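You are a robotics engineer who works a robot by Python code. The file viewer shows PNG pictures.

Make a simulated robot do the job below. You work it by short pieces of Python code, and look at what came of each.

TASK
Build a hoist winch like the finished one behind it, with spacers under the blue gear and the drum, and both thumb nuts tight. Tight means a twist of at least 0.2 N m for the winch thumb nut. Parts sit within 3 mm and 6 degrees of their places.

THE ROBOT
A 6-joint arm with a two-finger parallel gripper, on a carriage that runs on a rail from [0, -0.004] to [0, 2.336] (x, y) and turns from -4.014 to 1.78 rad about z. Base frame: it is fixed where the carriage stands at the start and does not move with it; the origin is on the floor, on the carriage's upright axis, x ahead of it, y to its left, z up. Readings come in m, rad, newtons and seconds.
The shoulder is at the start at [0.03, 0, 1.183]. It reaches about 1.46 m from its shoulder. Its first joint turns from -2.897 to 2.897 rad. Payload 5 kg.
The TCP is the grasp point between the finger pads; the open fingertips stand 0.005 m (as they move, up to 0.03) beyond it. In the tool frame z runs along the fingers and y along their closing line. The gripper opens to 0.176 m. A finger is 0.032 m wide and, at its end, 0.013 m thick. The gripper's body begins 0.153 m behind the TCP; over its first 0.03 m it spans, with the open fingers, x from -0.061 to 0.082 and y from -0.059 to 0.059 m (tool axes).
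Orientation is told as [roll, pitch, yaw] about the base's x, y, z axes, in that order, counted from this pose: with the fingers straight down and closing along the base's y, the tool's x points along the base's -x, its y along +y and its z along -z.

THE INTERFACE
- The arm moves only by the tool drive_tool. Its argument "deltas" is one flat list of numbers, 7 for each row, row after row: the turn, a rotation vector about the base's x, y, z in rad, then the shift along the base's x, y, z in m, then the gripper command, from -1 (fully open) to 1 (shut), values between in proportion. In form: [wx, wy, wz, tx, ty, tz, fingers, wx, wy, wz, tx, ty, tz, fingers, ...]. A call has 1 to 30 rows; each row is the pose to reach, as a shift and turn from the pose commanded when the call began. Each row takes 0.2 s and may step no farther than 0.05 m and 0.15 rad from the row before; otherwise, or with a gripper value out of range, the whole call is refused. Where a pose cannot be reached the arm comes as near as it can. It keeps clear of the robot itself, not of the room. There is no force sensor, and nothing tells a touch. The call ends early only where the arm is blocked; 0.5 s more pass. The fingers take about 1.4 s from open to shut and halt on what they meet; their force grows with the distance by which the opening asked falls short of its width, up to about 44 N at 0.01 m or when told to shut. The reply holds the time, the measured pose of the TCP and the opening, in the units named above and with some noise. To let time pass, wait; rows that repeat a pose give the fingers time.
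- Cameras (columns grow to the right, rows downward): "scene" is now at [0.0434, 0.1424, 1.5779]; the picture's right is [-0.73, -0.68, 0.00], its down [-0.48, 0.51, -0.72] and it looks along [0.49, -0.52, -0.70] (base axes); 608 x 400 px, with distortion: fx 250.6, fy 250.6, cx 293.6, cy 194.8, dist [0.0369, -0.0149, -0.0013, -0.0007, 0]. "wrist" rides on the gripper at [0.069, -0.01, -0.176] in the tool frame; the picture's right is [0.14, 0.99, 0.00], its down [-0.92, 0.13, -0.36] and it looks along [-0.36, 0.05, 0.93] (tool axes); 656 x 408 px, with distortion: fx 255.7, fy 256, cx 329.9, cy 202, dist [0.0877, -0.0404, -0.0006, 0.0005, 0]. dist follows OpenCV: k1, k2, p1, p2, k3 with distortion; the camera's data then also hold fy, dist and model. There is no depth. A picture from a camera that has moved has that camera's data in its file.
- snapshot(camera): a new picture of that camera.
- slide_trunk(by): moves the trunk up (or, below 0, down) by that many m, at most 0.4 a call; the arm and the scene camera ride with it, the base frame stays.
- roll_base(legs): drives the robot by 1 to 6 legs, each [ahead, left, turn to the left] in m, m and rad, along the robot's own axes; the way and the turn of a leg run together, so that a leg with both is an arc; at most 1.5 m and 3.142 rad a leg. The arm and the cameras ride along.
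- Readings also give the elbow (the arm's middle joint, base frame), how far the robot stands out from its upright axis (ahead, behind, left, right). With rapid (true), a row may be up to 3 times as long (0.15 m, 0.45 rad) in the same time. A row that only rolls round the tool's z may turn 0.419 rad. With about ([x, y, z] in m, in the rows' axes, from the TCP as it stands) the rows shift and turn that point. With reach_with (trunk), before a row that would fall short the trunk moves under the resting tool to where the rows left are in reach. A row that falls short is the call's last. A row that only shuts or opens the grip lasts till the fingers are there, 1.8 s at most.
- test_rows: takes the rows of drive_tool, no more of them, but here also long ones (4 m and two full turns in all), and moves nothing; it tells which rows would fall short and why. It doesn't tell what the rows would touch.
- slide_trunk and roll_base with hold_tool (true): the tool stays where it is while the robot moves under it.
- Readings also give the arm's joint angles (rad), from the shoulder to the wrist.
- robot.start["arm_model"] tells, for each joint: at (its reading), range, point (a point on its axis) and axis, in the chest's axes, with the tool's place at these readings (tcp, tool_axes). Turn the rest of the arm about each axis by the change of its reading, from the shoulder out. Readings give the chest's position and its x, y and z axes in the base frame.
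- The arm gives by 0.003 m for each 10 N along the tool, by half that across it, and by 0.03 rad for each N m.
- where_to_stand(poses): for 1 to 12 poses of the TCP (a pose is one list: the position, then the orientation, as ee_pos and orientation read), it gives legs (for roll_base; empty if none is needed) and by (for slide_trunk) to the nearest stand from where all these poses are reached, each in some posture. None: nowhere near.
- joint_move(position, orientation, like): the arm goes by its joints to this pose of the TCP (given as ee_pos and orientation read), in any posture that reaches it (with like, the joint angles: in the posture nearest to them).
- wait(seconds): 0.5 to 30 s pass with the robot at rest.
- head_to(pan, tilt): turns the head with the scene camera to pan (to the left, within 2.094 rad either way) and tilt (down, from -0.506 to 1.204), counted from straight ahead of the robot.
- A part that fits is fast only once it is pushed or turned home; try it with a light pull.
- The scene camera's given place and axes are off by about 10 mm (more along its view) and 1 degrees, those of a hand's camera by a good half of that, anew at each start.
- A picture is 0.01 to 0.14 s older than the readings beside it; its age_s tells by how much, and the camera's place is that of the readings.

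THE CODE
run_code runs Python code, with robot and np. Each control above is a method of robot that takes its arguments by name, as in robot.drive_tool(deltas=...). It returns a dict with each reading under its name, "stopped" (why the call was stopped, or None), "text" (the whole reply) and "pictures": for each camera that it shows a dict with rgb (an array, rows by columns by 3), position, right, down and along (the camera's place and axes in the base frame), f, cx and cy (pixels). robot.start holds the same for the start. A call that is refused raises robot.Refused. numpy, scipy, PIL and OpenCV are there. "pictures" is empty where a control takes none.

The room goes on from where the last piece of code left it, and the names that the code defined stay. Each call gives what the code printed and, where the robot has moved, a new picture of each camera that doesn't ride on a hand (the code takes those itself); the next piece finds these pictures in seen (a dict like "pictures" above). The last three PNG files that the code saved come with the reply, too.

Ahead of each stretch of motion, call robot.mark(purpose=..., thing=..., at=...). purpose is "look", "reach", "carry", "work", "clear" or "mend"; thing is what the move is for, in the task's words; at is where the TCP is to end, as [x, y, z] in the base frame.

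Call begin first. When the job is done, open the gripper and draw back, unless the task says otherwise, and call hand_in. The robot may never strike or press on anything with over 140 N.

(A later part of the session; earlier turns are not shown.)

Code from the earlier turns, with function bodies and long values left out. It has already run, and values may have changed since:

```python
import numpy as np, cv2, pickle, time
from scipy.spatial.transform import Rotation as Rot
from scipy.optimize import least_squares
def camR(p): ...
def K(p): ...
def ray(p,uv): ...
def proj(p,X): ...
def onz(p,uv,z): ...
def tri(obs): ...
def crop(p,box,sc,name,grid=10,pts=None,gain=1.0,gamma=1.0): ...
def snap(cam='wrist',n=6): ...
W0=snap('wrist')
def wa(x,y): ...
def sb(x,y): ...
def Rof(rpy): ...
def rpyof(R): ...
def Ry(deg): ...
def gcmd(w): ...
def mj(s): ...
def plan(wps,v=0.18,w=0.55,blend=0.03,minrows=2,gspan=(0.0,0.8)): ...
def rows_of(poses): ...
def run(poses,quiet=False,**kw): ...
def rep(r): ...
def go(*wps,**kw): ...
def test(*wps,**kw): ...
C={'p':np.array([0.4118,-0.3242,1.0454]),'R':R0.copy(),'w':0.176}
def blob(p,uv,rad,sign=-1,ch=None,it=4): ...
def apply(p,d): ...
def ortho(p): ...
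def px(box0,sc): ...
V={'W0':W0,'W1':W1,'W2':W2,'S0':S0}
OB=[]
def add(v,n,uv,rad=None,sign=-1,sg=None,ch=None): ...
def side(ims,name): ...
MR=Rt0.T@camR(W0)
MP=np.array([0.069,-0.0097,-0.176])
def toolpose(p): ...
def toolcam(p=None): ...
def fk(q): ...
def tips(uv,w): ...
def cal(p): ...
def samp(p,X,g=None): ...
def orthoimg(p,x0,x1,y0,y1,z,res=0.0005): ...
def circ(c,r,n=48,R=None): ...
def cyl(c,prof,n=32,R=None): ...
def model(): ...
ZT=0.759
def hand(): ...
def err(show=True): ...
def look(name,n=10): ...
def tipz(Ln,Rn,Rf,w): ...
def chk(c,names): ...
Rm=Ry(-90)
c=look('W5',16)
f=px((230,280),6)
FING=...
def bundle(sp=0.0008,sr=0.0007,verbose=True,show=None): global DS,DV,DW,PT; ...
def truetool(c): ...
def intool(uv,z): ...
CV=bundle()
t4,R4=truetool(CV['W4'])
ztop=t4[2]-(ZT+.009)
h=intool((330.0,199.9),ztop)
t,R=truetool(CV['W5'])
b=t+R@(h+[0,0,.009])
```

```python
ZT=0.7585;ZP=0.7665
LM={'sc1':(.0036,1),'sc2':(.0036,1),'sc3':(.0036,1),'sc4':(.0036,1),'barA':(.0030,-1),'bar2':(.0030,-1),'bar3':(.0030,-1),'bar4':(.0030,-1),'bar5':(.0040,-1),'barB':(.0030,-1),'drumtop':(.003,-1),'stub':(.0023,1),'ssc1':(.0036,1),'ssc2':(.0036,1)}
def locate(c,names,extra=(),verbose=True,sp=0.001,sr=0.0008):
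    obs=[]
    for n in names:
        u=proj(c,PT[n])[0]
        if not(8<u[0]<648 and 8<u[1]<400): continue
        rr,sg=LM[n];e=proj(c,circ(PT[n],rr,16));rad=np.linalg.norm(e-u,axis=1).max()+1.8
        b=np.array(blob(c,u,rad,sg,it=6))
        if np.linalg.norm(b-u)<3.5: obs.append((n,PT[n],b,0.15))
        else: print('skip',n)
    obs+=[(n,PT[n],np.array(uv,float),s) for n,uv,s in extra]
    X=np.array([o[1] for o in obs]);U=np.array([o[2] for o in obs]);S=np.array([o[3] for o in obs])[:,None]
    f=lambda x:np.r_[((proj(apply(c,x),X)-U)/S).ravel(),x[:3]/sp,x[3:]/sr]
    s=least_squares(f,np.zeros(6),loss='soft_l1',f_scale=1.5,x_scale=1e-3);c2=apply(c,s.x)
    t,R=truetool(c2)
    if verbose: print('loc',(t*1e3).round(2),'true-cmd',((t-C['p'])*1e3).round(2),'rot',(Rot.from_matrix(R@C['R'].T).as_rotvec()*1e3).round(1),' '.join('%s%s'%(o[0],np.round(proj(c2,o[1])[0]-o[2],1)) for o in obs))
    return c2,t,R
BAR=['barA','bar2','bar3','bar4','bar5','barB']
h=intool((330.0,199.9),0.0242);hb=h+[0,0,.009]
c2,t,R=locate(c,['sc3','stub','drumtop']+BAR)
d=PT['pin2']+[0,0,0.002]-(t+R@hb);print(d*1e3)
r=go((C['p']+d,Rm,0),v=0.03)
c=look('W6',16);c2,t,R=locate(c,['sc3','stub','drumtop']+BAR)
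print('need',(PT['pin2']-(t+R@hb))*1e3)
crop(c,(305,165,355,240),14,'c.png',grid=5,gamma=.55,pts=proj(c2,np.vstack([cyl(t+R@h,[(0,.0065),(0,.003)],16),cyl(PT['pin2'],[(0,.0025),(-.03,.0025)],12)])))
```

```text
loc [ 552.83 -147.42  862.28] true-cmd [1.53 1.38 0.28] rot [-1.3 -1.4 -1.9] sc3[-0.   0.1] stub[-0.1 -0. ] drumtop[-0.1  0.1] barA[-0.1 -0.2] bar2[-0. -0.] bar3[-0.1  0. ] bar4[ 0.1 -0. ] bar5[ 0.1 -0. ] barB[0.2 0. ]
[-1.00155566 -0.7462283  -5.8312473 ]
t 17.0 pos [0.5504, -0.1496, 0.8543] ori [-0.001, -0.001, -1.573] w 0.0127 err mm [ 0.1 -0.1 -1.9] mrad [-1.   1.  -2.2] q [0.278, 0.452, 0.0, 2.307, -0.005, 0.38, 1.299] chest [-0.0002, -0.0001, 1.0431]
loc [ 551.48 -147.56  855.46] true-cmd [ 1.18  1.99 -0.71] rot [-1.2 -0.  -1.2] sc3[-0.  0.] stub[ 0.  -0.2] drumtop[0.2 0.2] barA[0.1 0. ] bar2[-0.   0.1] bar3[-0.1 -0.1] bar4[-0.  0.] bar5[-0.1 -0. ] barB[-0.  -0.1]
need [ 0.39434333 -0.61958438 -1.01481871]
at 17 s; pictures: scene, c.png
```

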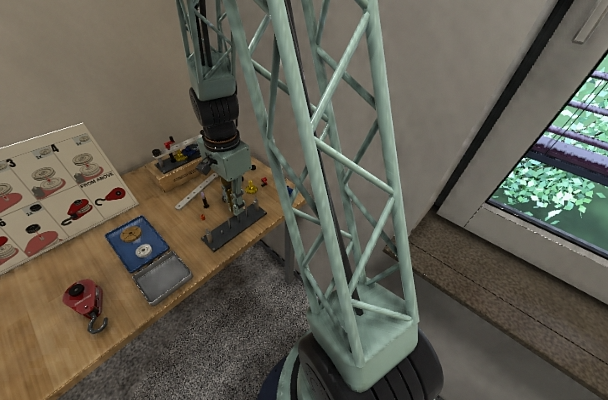

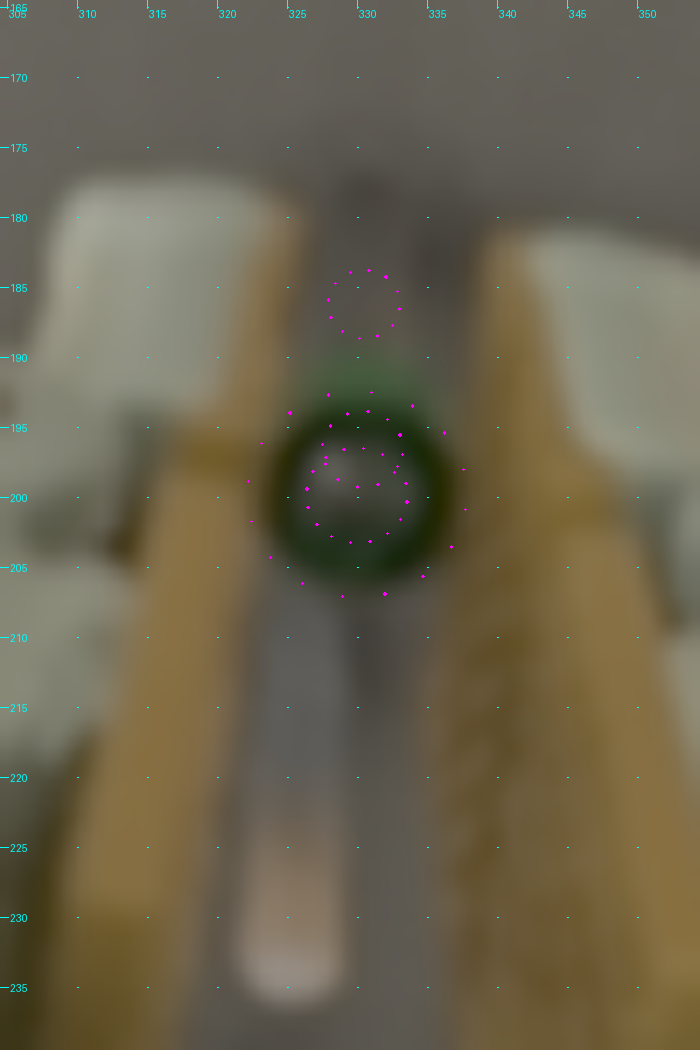

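```python
p0=C['p'].copy()
r=go((p0+[0.0003,-0.0007,-0.0005],Rm,0,0.004),(p0+[0.0003,-0.0007,-0.010],Rm,0,0.02))
c=look('W7',16);c2,t,R=locate(c,['sc3','stub','drumtop']+BAR)
print('need',(PT['pin2']-(t+R@hb))*1e3)
crop(c,(305,165,355,240),14,'c.png',grid=5,gamma=.55,pts=proj(c2,np.vstack([cyl(t+R@h,[(0,.0065)],16),cyl(PT['pin2'],[(0,.003)],12)])))
```

```text
t 18.8 pos [0.5517, -0.1488, 0.8447] ori [0.001, 0.0, -1.571] w 0.0127 err mm [ 1.1  1.4 -1.5] mrad [-0.  -1.  -0.2] q [0.279, 0.469, 0.0, 2.313, 0.0, 0.358, 1.292] chest [-0.0002, 0.0, 1.0431]
loc [ 551.65 -147.99  845.66] true-cmd [ 1.05  2.26 -0.51] rot [-0.7 -0.6 -0.9] sc3[-0.   0.1] stub[-0.  -0.3] drumtop[0.1 0.1] barA[0.1 0. ] bar2[ 0.1 -0. ] bar3[-0. -0.] bar4[ 0.1 -0.1] bar5[-0.1  0. ] barB[-0.1  0.1]
need [ 0.20303218 -0.20600648  8.78950598]
at 19 s; pictures: scene, c.png
```

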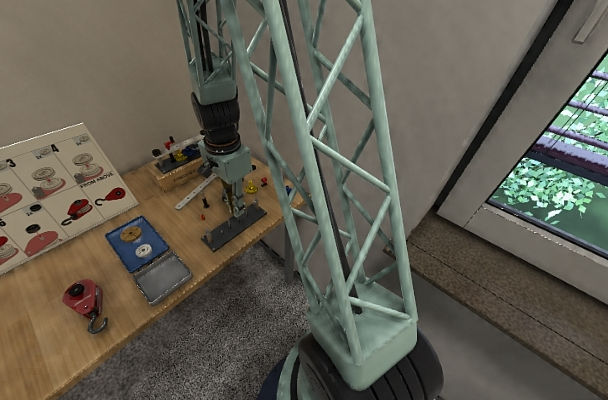

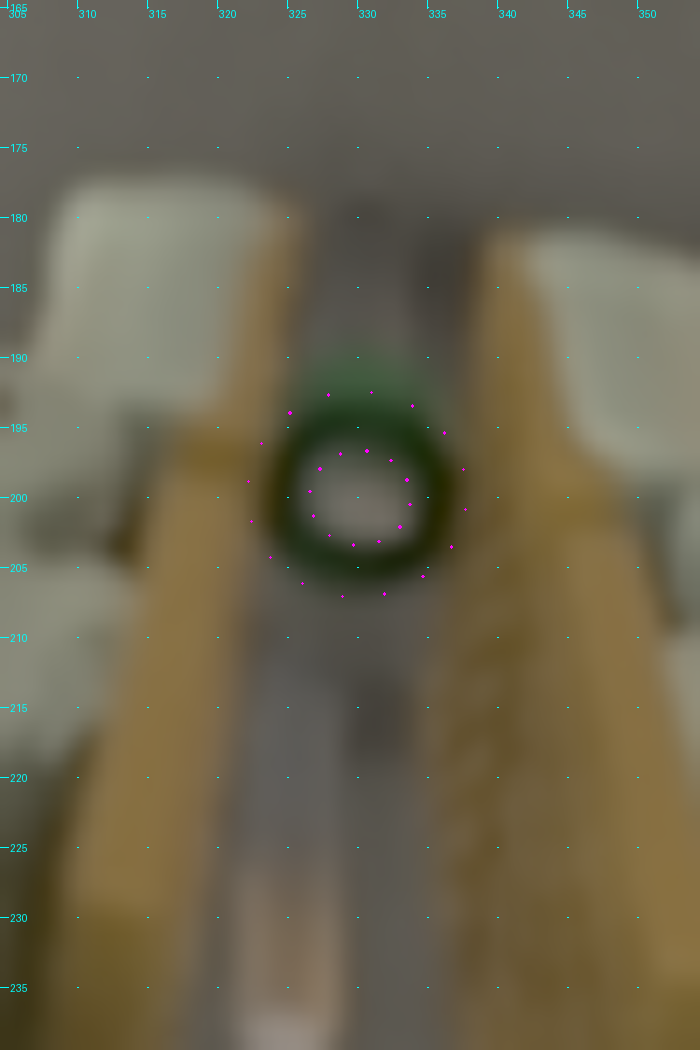

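```python
p0=C['p'].copy()
r=go((p0+[0.0,0.0002,-0.0452],Rm,0),v=0.05)
c=look('W8',8);c2,t,R=locate(c,['sc3','stub','drumtop']+BAR)
print('bottom',(t+R@hb)*1e3)
side([crop(c,(305,165,355,240),10,None,grid=5,gamma=.55,pts=proj(c2,np.vstack([cyl(t+R@h,[(0,.0065)],16),cyl(PT['pin2'],[(0,.003)],12)])))],'c.png')
if abs((t+R@hb)[2]-ZP)<0.002:
    robot.mark(purpose='clear',thing='green spacer',at=[0.551,-0.150,0.865])
    r=run([(C['p'].copy(),Rm,0.032)])
    c=look('W9',8)
    crop(c,(290,150,370,250),10,'b.png',grid=10,gamma=.55)
```

```text
t 20.9 pos [0.5505, -0.1495, 0.8003] ori [0.004, 0.0, -1.573] w 0.0127 err mm [-0.1  0.5 -0.7] mrad [-0.  -4.  -2.2] q [0.281, 0.545, 0.0, 2.335, 0.003, 0.26, 1.288] chest [-0.0003, -0.0001, 1.0431]
loc [ 551.55 -148.    800.39] true-cmd [ 0.95  2.04 -0.58] rot [-0.2 -4.6 -1.1] sc3[-0.  0.] stub[ 0.1 -0.1] drumtop[-0.1  0.3] barA[ 0.1 -0.1] bar2[ 0.  -0.1] bar3[-0.1  0. ] bar4[ 0.1 -0. ] bar5[-0.1  0. ] barB[ 0. -0.]
bottom [ 551.61413098 -148.0639583   767.18809737]
t 21.5 pos [0.5503, -0.1497, 0.8003] ori [0.004, 0.0, -1.573] w 0.0316 err mm [-0.3  0.3 -0.7] mrad [-0.  -4.  -2.2] q [0.281, 0.545, 0.0, 2.335, 0.002, 0.26, 1.29] chest [-0.0003, -0.0001, 1.0431]
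at 21 s; pictures: scene, c.png, b.png
```

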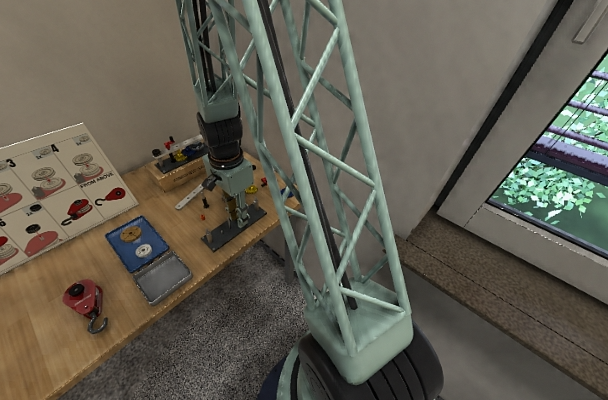

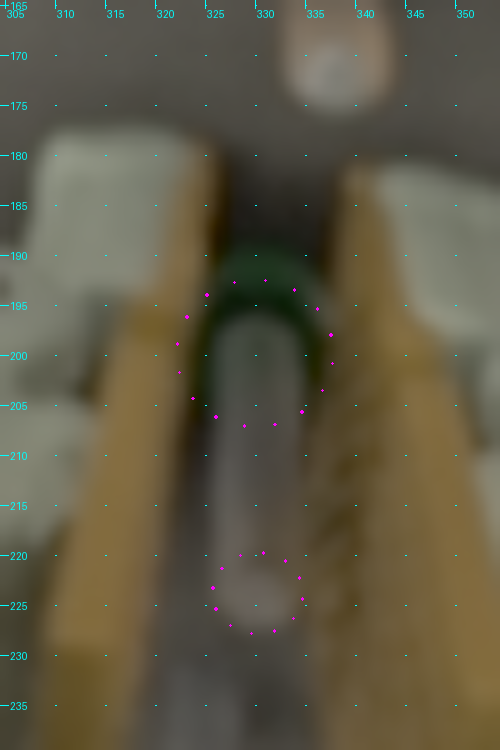

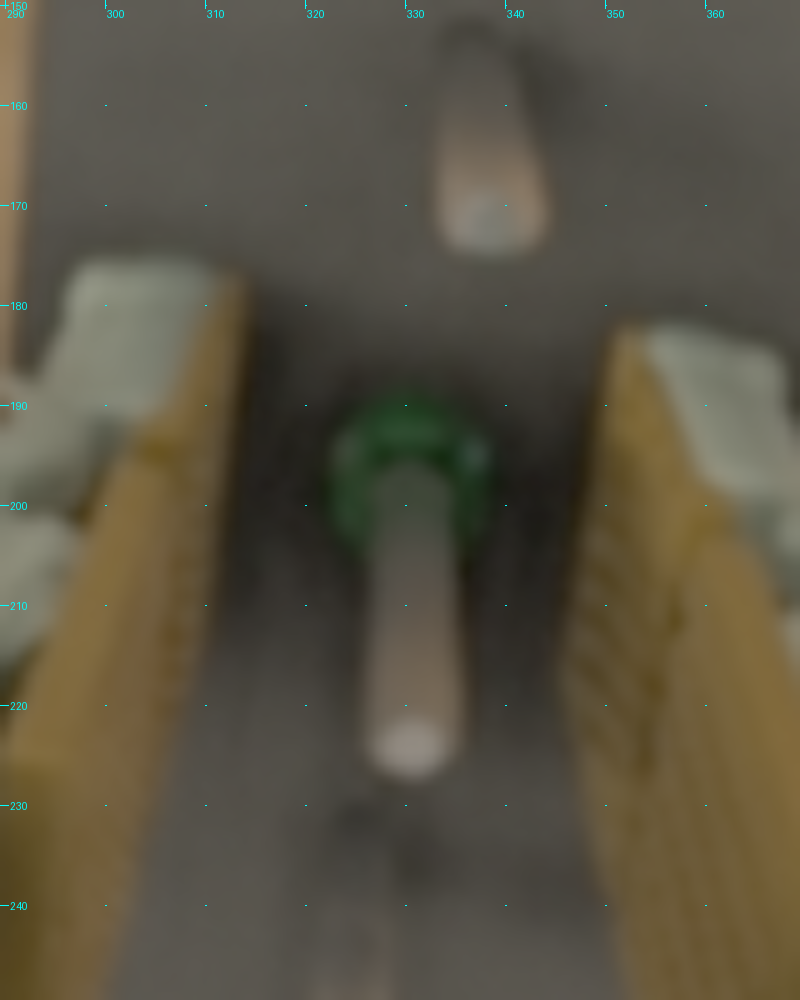

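```python
OFF=np.array([0.0012,0.0015,-0.0003])
p0=C['p'].copy()
g=np.array([*PT['red'][:2],0.7945])-OFF
robot.mark(purpose='reach',thing='orange spacer',at=list(g))
r=go(([p0[0],p0[1],0.858],Rm,0.032,0.13),([p0[0]+0.015,p0[1]+0.012,0.872],Rm,0.032),([g[0]-0.012,g[1]-0.003,0.872],Rm,0.032),([g[0],g[1],0.85],Rm,0.032),(g,Rm,0.032,0.09),v=0.16)
c=look('W10',10);c2,t,R=locate(c,['sc4','drumtop']+BAR)
crop(c,(0,0,656,408),2,'a.png',grid=50,pts=proj(c2,[PT[k] for k in PT]))
crop(c,(290,160,370,240),10,'b.png',grid=10,gamma=.6,pts=proj(c2,cyl([*PT['red'][:2],ZT],[(.018,.0065),(.018,.003)],16)))
```

```text
t 24.3 pos [0.6552, -0.0744, 0.7934] ori [0.003, 0.0, -1.573] w 0.0316 err mm [ 0.   1.  -1.4] mrad [-0.  -3.  -2.2] q [0.119, 0.616, 0.0, 2.145, 0.0, 0.379, 1.454] chest [-0.0002, -0.0001, 1.0431]
skip barA
loc [655.99 -73.35 794.43] true-cmd [ 0.8   2.04 -0.37] rot [-1.4 -1.5 -1.4] sc4[0.  0.1] drumtop[-0.1  0.1] bar2[ 0.1 -0.1] bar3[-0. -0.] bar4[0. 0.] bar5[-0.   0.1] barB[ 0.  -0.1]
at 24 s; pictures: scene, a.png, b.png
```

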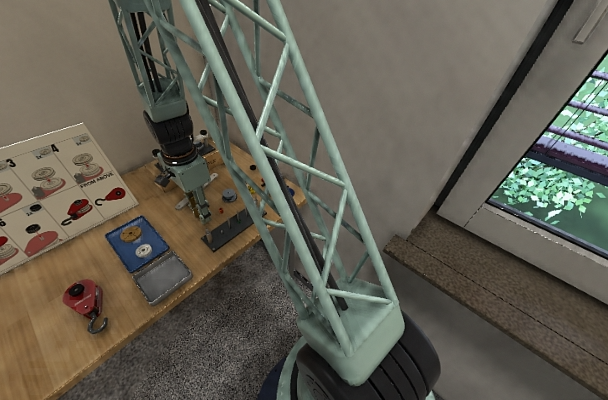

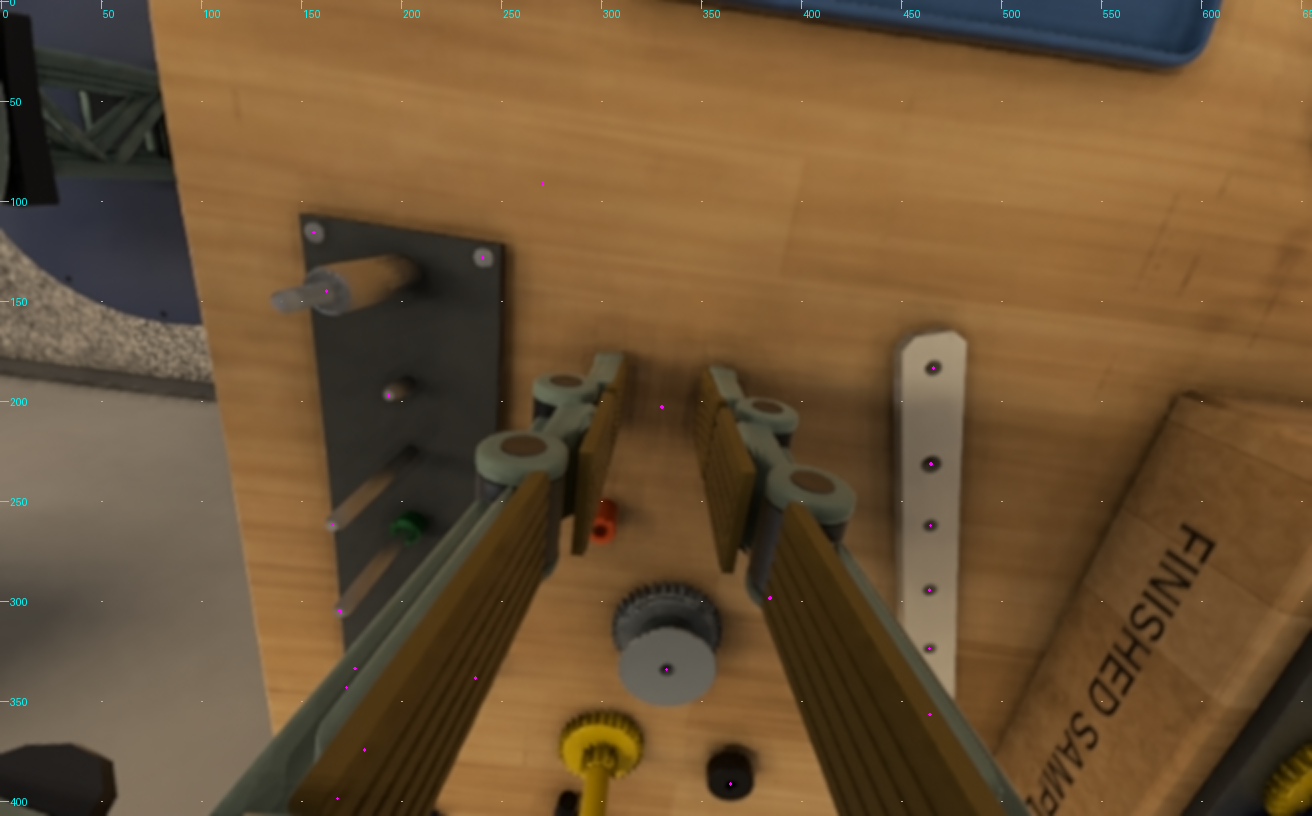

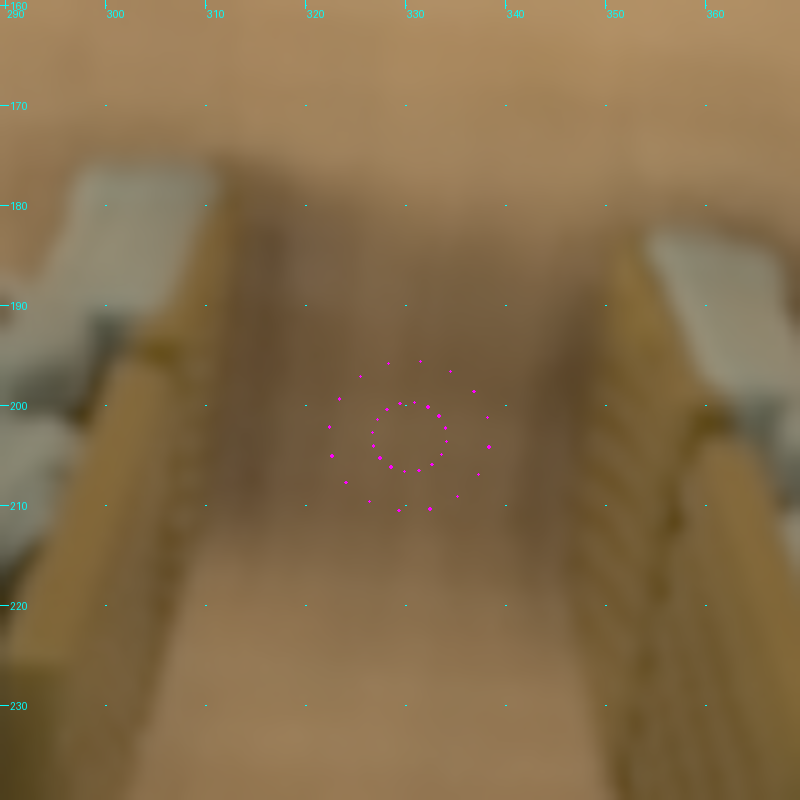

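```python
c10=c2
ims=[]
for k in('W7','W8','W9'):
    ck=cal(V[k]);ims.append(crop(ck,(380,60,600,300),2,None,grid=50,pts=proj(ck,[PT['red']])))
side(ims,'a.png')
crop(c10,(270,225,340,295),12,'b.png',grid=5,gamma=.7)
S3=snap('scene',8);crop(S3,(150,130,320,270),7,'c.png',grid=10)
print(onz(c10,[(300,265)],ZT+.018))
```

```text
[[ 0.63748866 -0.13557566  0.7765    ]]
at 24 s; pictures: a.png, b.png, c.png
```

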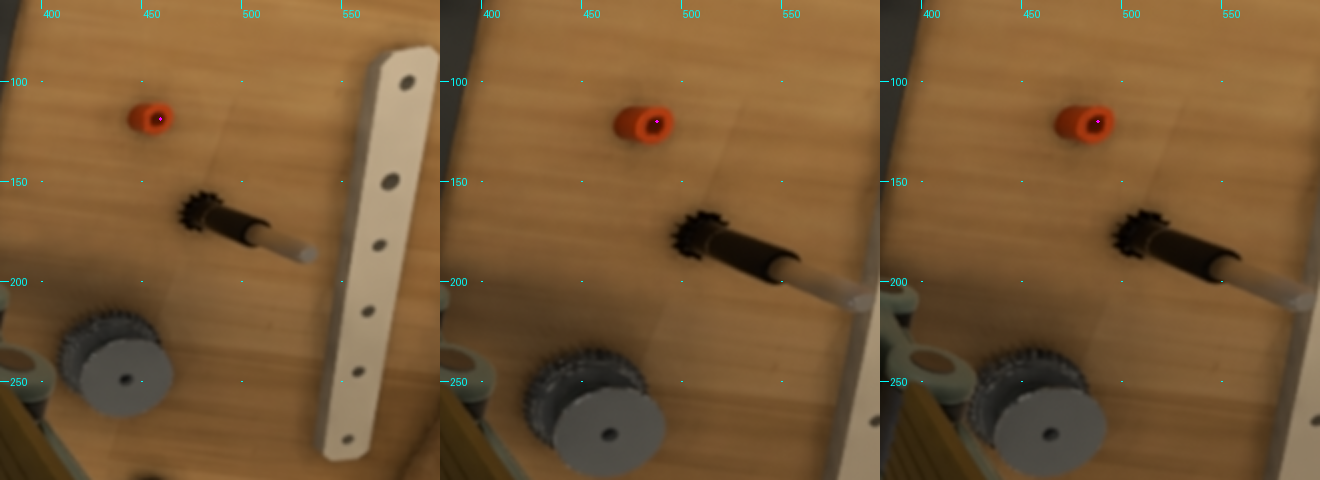

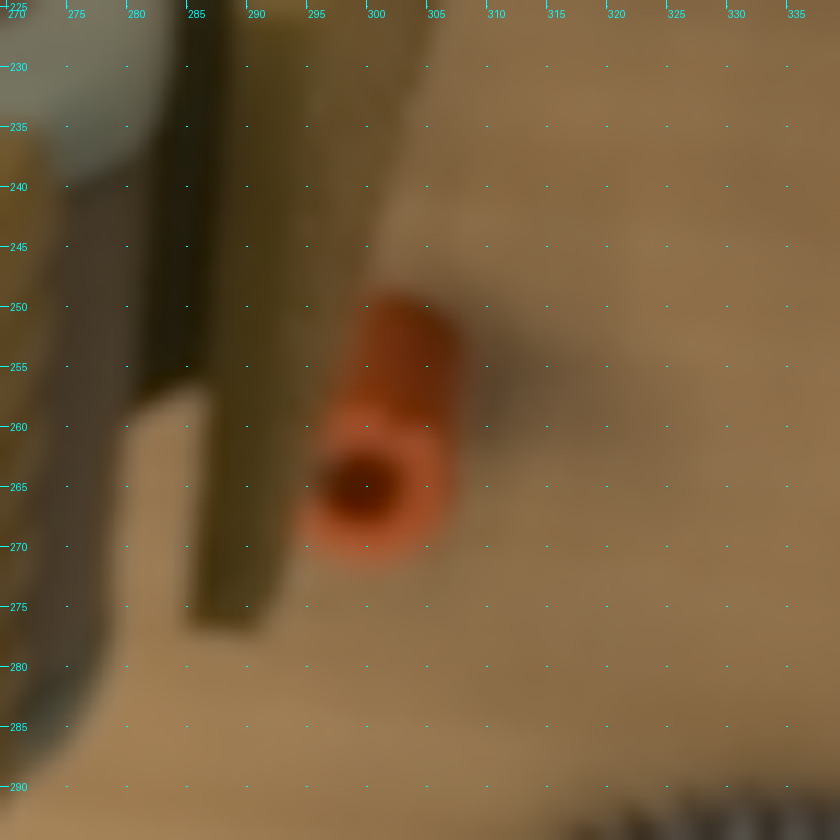

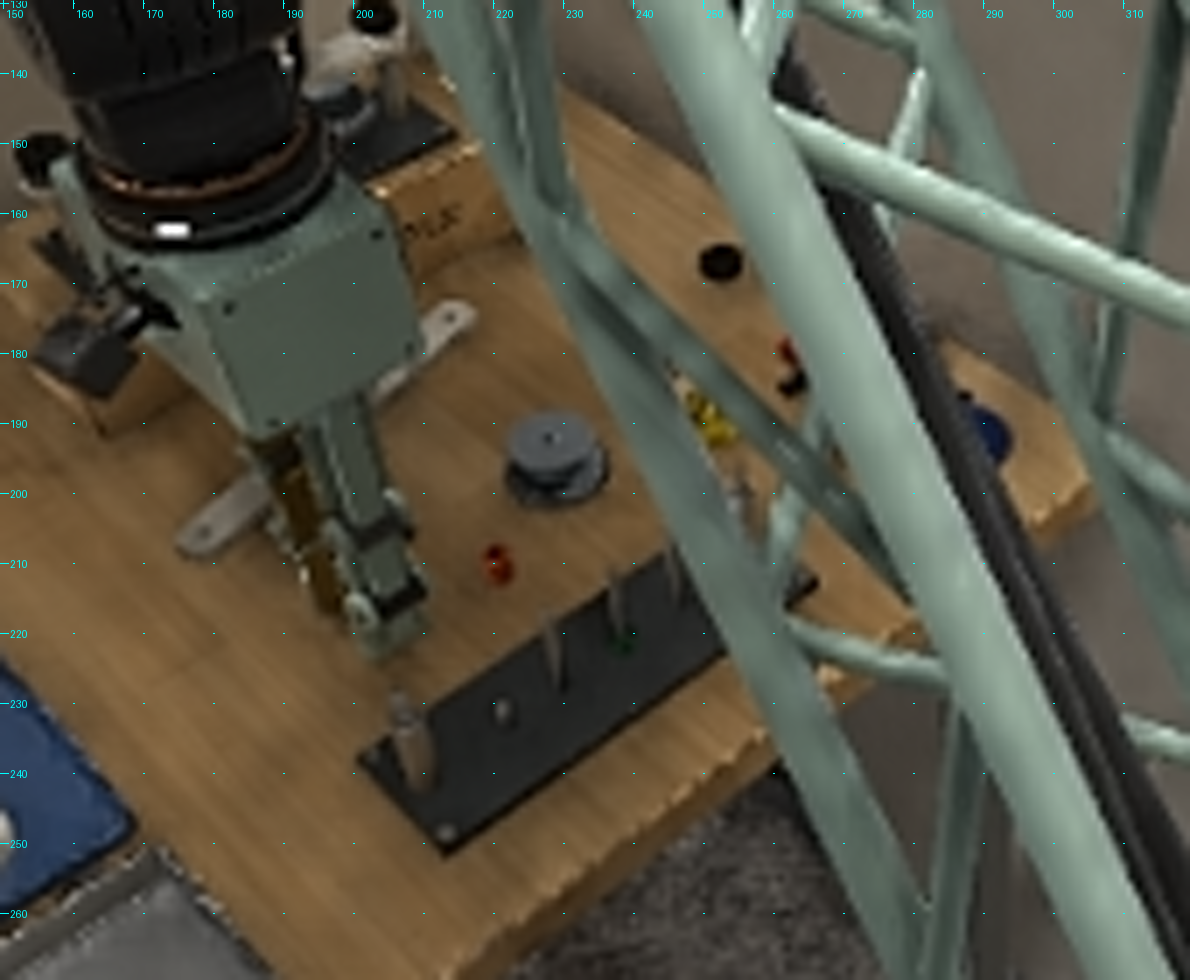

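```python
def onx(uv,x):
    tc=toolcam();d=ray(tc,[uv])[0];return tc['position']+d*(x-tc['position'][0])/d[0]
crop(c10,(225,165,445,300),7,'a.png',grid=10,gamma=.8)
for n,uv in {'k1Rc':(383,202.7),'k1Ro':(399,207),'k2Rc':(406,241),'k2Ro':(428,248),'k1Lc':(282.5,190.5),'k1Lo':(266,193),'k2Lc':(259,223),'k2Lo':(237,226),'padRbase':(361,202),'pad2Rbase':(377,235)}.items():
    print(n,[(onx(uv,x)*1e3).round(1) for x in(0.016,0.018,0.02)])
print(onz(c10,[(299.6,265)],ZT+.018),onz(apply(S3,DS),[(220.3,208.6)],ZT+.018))
```

```text
k1Rc [array([ 16. ,  34.3, -11.6]), array([ 18. ,  32.8, -17.3]), array([ 20. ,  31.3, -23. ])]
k1Ro [array([ 16. ,  44.2, -16.1]), array([ 18. ,  42.3, -21.6]), array([ 20. ,  40.4, -27.2])]
k2Rc [array([ 16. ,  35.7, -63.4]), array([ 18. ,  34.1, -67.3]), array([ 20. ,  32.6, -71.2])]
k2Ro [array([ 16. ,  45. , -67.6]), array([ 18. ,  43.1, -71.4]), array([ 20. ,  41.2, -75.1])]
k1Lc [array([ 16. , -33.9, -13.2]), array([ 18. , -33. , -18.8]), array([ 20. , -32.2, -24.5])]
k1Lo [array([ 16. , -42.7, -21.9]), array([ 18. , -41.5, -27.2]), array([ 20. , -40.3, -32.6])]
k2Lc [array([ 16. , -36.1, -63.6]), array([ 18. , -35.1, -67.5]), array([ 20. , -34.2, -71.4])]
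k2Lo [array([ 16. , -44.5, -69.1]), array([ 18. , -43.3, -72.8]), array([ 20. , -42. , -76.5])]
padRbase [array([ 16. ,  18.7, -15.8]), array([ 18. ,  17.7, -21.4]), array([ 20. ,  16.8, -26.9])]
pad2Rbase [array([ 16. ,  21.8, -60.9]), array([ 18. ,  20.7, -64.9]), array([ 20. ,  19.6, -68.9])]
[[ 0.63713824 -0.13562171  0.7765    ]] [[ 0.63682119 -0.13525794  0.7765    ]]
at 24 s; pictures: a.png
```

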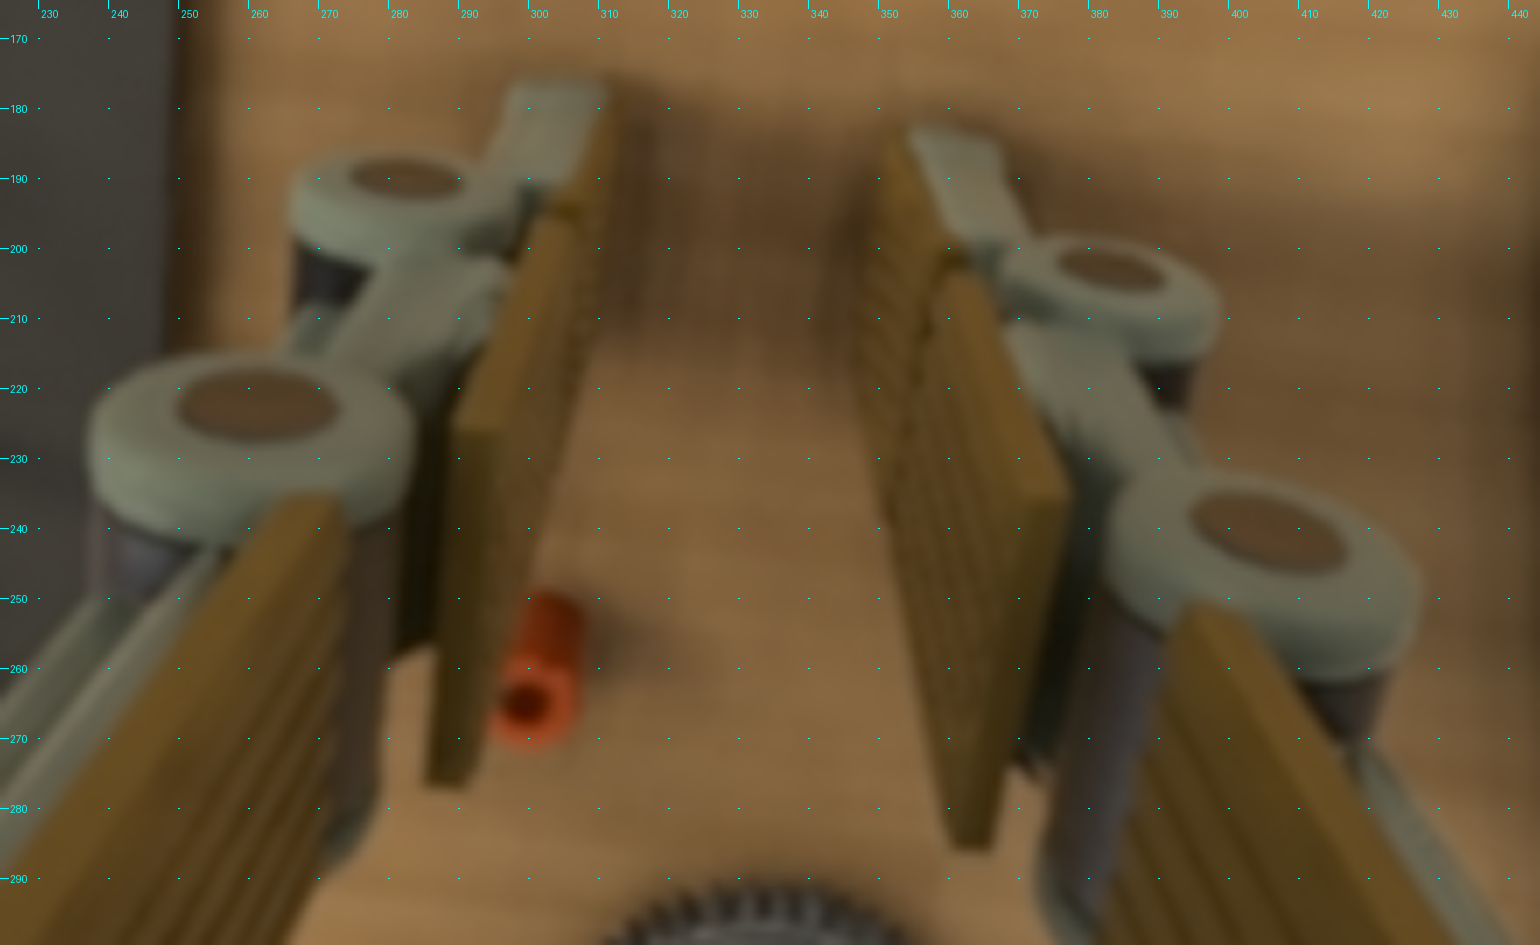

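```python
RED=np.array([0.6371,-0.1356,ZT+.018])
OFF=np.array([0.0010,0.0020,-0.0004])
g=np.array([*RED[:2],0.7945])-OFF
robot.mark(purpose='reach',thing='orange spacer',at=list(g))
r=go(([0.638,-0.082,0.811],Rm,0.032),([g[0],g[1]+0.008,0.811],Rm,0.032),(g,Rm,0.032,0.06),v=0.10)
c=look('W11',10);c2,t,R=locate(c,['sc3','sc4','stub']+BAR[1:])
u=proj(c2,RED)[0];b=blob(c,u,4.5,-1,ch=[1,0,0]);X=onz(c2,[b],RED[2])[0];print(u,b,X*1e3)
crop(c,(0,0,656,408),2,'a.png',grid=50,pts=proj(c2,[PT[k] for k in PT]))
crop(c,(290,160,370,240),10,'b.png',grid=10,gamma=.6,pts=proj(c2,cyl(RED,[(0,.0065),(0,.003)],16)))
```

```text
t 26.3 pos [0.6363, -0.1372, 0.7935] ori [-0.001, 0.0, -1.573] w 0.0316 err mm [ 0.2  0.4 -1.4] mrad [ 0.   1.  -2.2] q [0.223, 0.613, 0.0, 2.161, 0.0, 0.37, 1.347] chest [-0.0002, -0.0001, 1.0431]
skip sc3
loc [ 637.14 -136.26  793.77] true-cmd [ 1.04  1.34 -1.13] rot [-0.5  0.6 -1.3] sc4[ 0.  -0.1] stub[-0.   0.1] bar2[ 0. -0.] bar3[-0.1  0. ] bar4[ 0. -0.] bar5[0. 0.] barB[0. 0.]
[330.14173629 202.07473577] (np.float64(329.9109573327006), np.float64(202.3281446083724)) [ 636.94511111 -135.84093116  776.5       ]
at 26 s; pictures: scene, a.png, b.png
```

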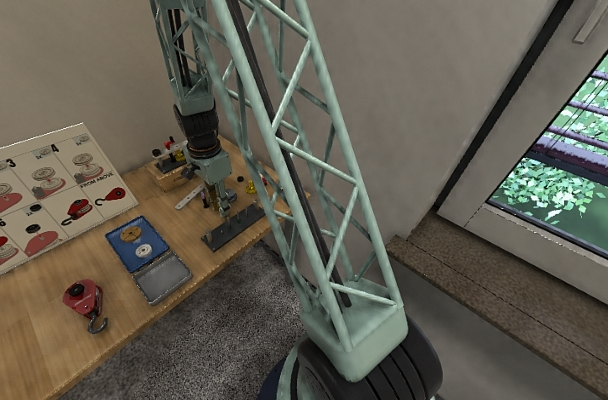

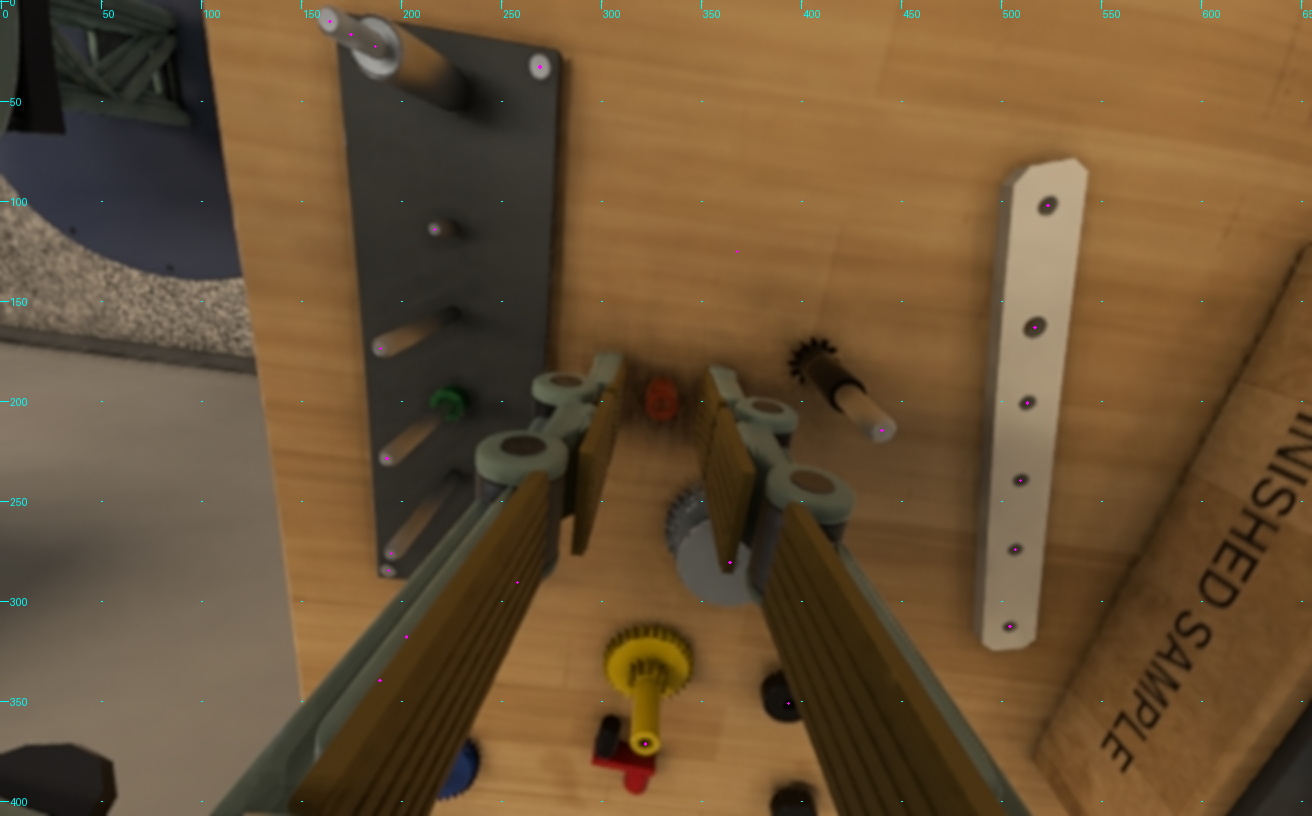

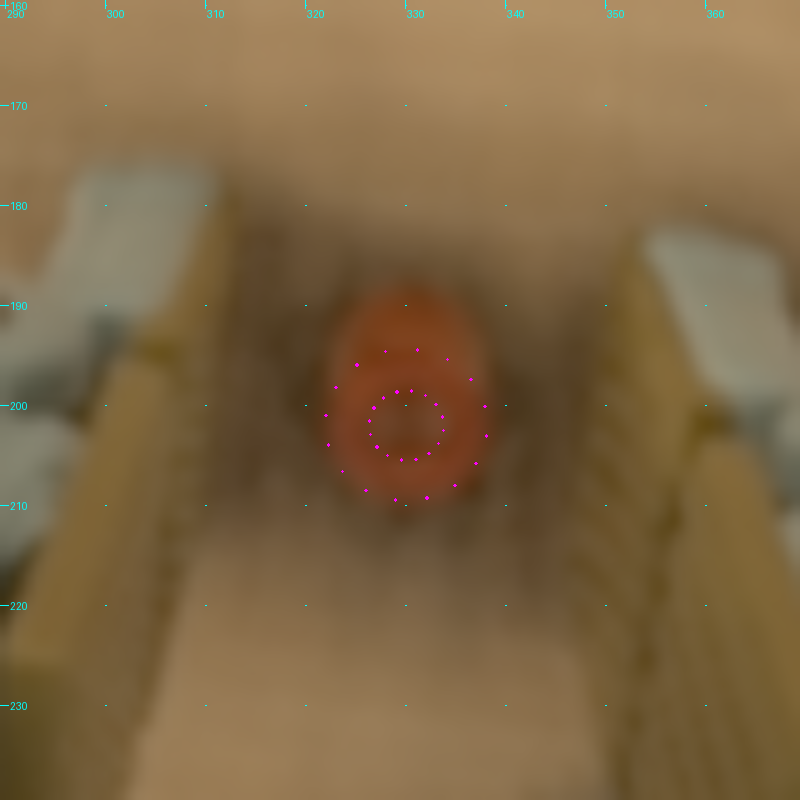

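```python
r=run([(C['p'].copy(),Rm,0.0)])
c=look('W12',10);c2,t,R=locate(c,['sc4','stub']+BAR)
h=R.T@(np.array([0.6370,-0.1357,RED[2]])-t);h[1]=-0.0001;hb=h+[0,0,.018];print('held',h*1e3)
OFF=np.array([0.0011,0.0019,-0.0005])
g=PT['pin1']+[0,0,0.003]-Rm@hb-OFF
robot.mark(purpose='carry',thing='orange spacer',at=[g[0],g[1],0.803])
p0=C['p'].copy()
r=go(([p0[0]-0.003,p0[1],0.845],Rm,0),([p0[0]-0.025,p0[1]-0.015,0.875],Rm,0),([g[0]+0.004,g[1]+0.003,0.876],Rm,0),([g[0],g[1],0.870],Rm,0),(g,Rm,0,0.04),v=0.14)
c=look('W13',16);c2,t,R=locate(c,['stub','drumtop','sc3','sc4']+BAR)
print('need',(PT['pin1']-(t+R@hb))*1e3)
crop(c,(305,165,355,240),14,'c.png',grid=5,gamma=.55,pts=proj(c2,np.vstack([cyl(t+R@h,[(0,.0065),(0,.0033)],16),cyl(PT['pin1'],[(-.03,.003)],12)])))
```

```text
t 27.0 pos [0.6362, -0.1372, 0.7936] ori [0.0, 0.0, -1.573] w 0.0128 err mm [ 0.1  0.4 -1.3] mrad [ 0.   0.  -2.2] q [0.223, 0.613, 0.0, 2.161, 0.0, 0.37, 1.349] chest [-0.0003, -0.0001, 1.0431]
loc [ 637.05 -136.23  793.84] true-cmd [ 0.95  1.37 -1.06] rot [-0.8  0.6 -1.2] sc4[ 0.1 -0.2] stub[-0.   0.1] barA[ 0.1 -0. ] bar2[ 0. -0.] bar3[-0.2  0. ] bar4[ 0.  -0.1] bar5[-0.   0.1] barB[-0.  0.]
held [ 0.54274568 -0.1        17.3427327 ]
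t 29.5 pos [0.5496, -0.1868, 0.8585] ori [-0.001, 0.0, -1.571] w 0.0128 err mm [-1.2 -0.1 -1.6] mrad [ 0.   1.  -0.2] q [0.344, 0.456, 0.0, 2.279, 0.0, 0.407, 1.227] chest [-0.0003, -0.0002, 1.0431]
loc [ 551.37 -185.33  859.22] true-cmd [ 0.61  1.37 -0.89] rot [ 1.1  0.4 -1.4] stub[ 0.  -0.1] drumtop[-0.  -0.1] barA[0.2 0. ] bar2[0.1 0.1] bar3[-0.  0.] bar4[-0.  0.] bar5[-0.1  0.1] barB[-0.1 -0. ]
need [ 0.49866515  0.48996988 -2.61395486]
at 29 s; pictures: scene, c.png
```

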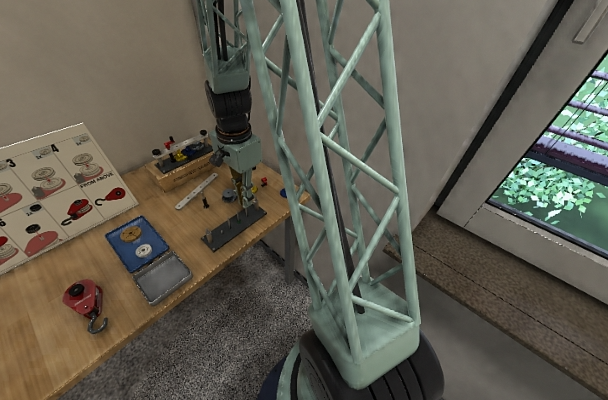

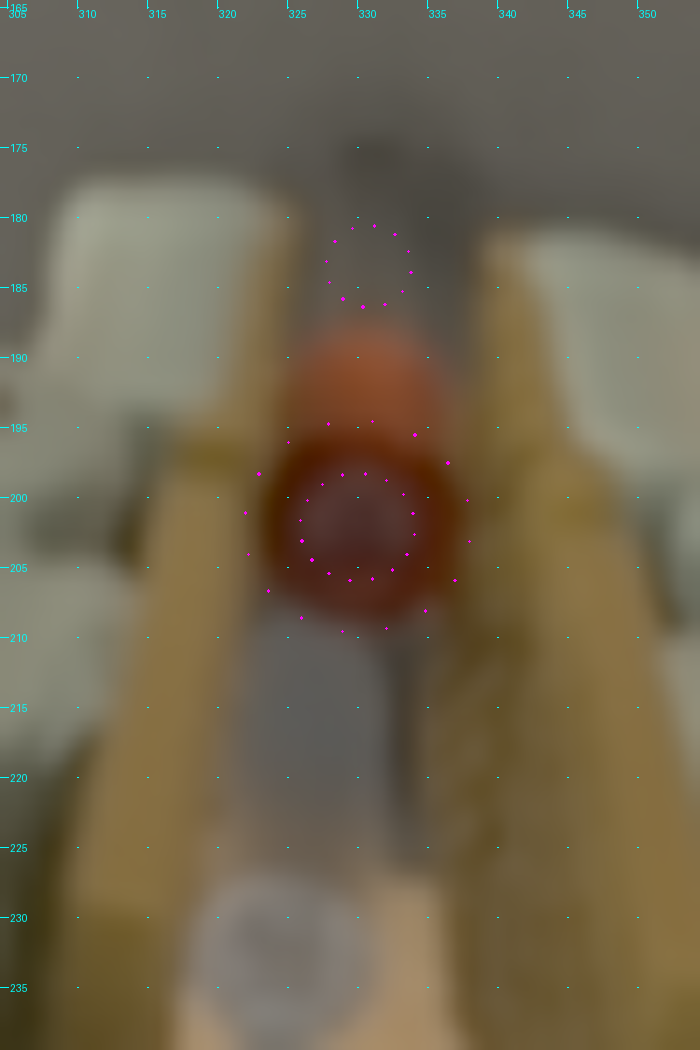

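```python
p0=C['p'].copy()
r=go((p0+[0.0004,0.0003,-0.0015],Rm,0,0.01),(p0+[0.0004,0.0003,-0.012],Rm,0,0.025))
c=look('W14',12);c2,t,R=locate(c,['stub','drumtop']+BAR)
need=PT['pin1']-(t+R@hb);print('need',need*1e3)
crop(c,(305,165,355,240),10,'b.png',grid=5,gamma=.55,pts=proj(c2,np.vstack([cyl(t+R@h,[(0,.0065),(0,.0033)],16),cyl(PT['pin1'],[(-.03,.003)],12)])))
```

```text
t 31.0 pos [0.5519, -0.1867, 0.848] ori [-0.001, 0.001, -1.573] w 0.0128 err mm [ 0.7 -0.3 -0.1] mrad [ 1.   1.  -2.2] q [0.344, 0.475, 0.0, 2.285, 0.002, 0.384, 1.227] chest [-0.0003, -0.0001, 1.0432]
loc [ 552.11 -184.67  847.91] true-cmd [ 0.96  1.73 -0.2 ] rot [ 2.2  2.5 -1.5] stub[ 0.1 -0.1] drumtop[-0.2 -0. ] barA[0.2 0.1] bar2[ 0.1 -0. ] bar3[-0.  0.] bar4[ 0. -0.] bar5[-0.1  0.1] barB[-0.1  0. ]
need [-0.16779861 -0.20912174  8.69491613]
at 31 s; pictures: scene, b.png
```

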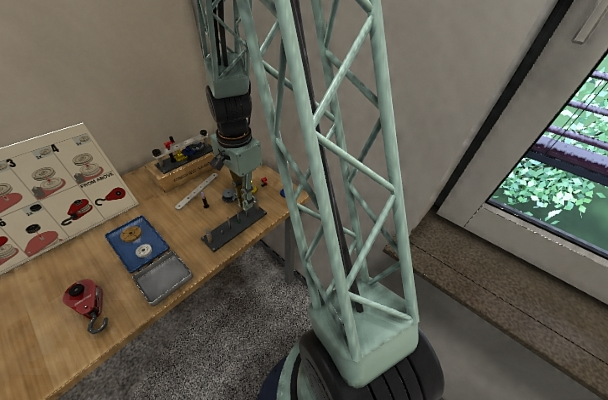

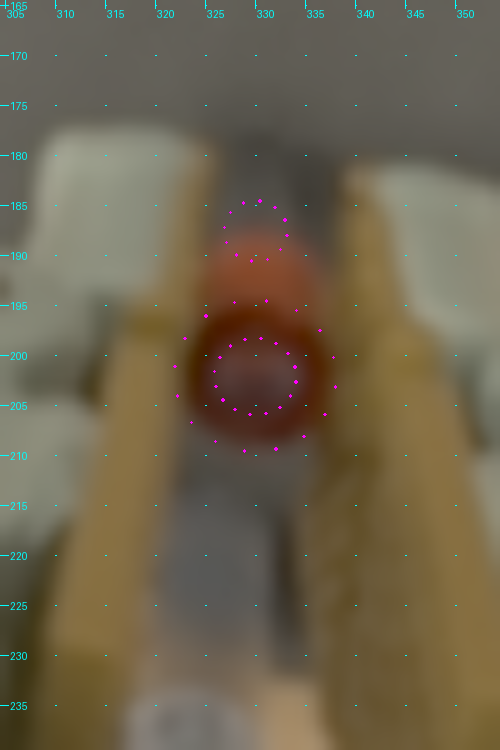

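```python
p0=C['p'].copy();dz=(t+R@hb)[2]-ZP-0.0008
r=go((p0+[-0.0001,-0.0001,-dz],Rm,0),v=0.05)
c=look('W15',8);c2,t,R=locate(c,['stub','drumtop']+BAR)
print('bottom',(t+R@hb)*1e3)
assert abs((t+R@hb)[2]-ZP)<0.002
robot.mark(purpose='clear',thing='orange spacer',at=[0.551,-0.186,0.87])
r=run([(C['p'].copy(),Rm,0.032)])
c=look('W16',8)
crop(c,(290,120,370,250),8,'b.png',grid=10,gamma=.55)
p0=C['p'].copy()
OFF=np.array([0.0010,0.0016,-0.0006])
g=np.array([*PT['yeltop'][:2],0.850])-OFF
robot.mark(purpose='reach',thing='yellow gear',at=[g[0],g[1],0.812])
r=go(([p0[0],p0[1],0.862],Rm,0.032,0.13),([p0[0]+0.018,p0[1]-0.008,0.876],Rm,0.036),([g[0]-0.008,g[1]+0.008,0.868],Rm,0.04),(g,Rm,0.04,0.08),v=0.16)
c=look('W17',12);c2,t,R=locate(c,['drumtop','sc1','sc2']+BAR)
crop(c,(0,0,656,408),2,'a.png',grid=50,pts=proj(c2,[PT[k] for k in PT]))
crop(c,(280,140,390,290),8,'c.png',grid=10,gamma=.7,pts=proj(c2,cyl(PT['yeltop'],[(0,.0065),(0,.003)],16)))
```

```text
t 32.9 pos [0.5509, -0.1856, 0.8017] ori [0.0, 0.0, -1.573] w 0.0128 err mm [-0.2  0.9 -1.1] mrad [ 0.   0.  -2.2] q [0.342, 0.55, 0.0, 2.306, 0.0, 0.288, 1.229] chest [-0.0004, -0.0001, 1.0432]
loc [ 552.07 -184.4   802.72] true-cmd [ 1.01  2.11 -0.12] rot [-1.1  0.2 -1.8] stub[ 0.1 -0.1] drumtop[-0.1  0.4] barA[ 0.1 -0. ] bar2[-0.  -0.1] bar3[-0.2  0. ] bar4[0.1 0. ] bar5[ 0. -0.]
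bottom [ 551.96372228 -183.89245292  767.37761941]
t 33.7 pos [0.5509, -0.1856, 0.8013] ori [0.0, 0.0, -1.573] w 0.0324 err mm [-0.2  0.9 -1.5] mrad [ 0.   0.  -2.2] q [0.342, 0.55, 0.0, 2.306, 0.0, 0.286, 1.229] chest [-0.0003, -0.0001, 1.0431]
t 36.6 pos [0.6484, -0.2865, 0.8502] ori [0.002, 0.002, -1.571] w 0.0392 err mm [-0.8  0.1 -0.4] mrad [ 2.  -2.  -0.2] q [0.435, 0.585, 0.0, 2.004, 0.005, 0.552, 1.131] chest [-0.0003, -0.0001, 1.0431]
loc [ 649.34 -285.23  851.64] true-cmd [0.15 1.34 1.04] rot [ 1.9 -2.1  0.6] drumtop[ 0.5 -0.1] sc1[-0.4  4. ] sc2[ 0.1 -0.6] barA[-0. -0.] bar2[ 0.1 -0. ] bar3[-0.2  0.1]
at 37 s; pictures: scene, b.png, a.png, c.png
```

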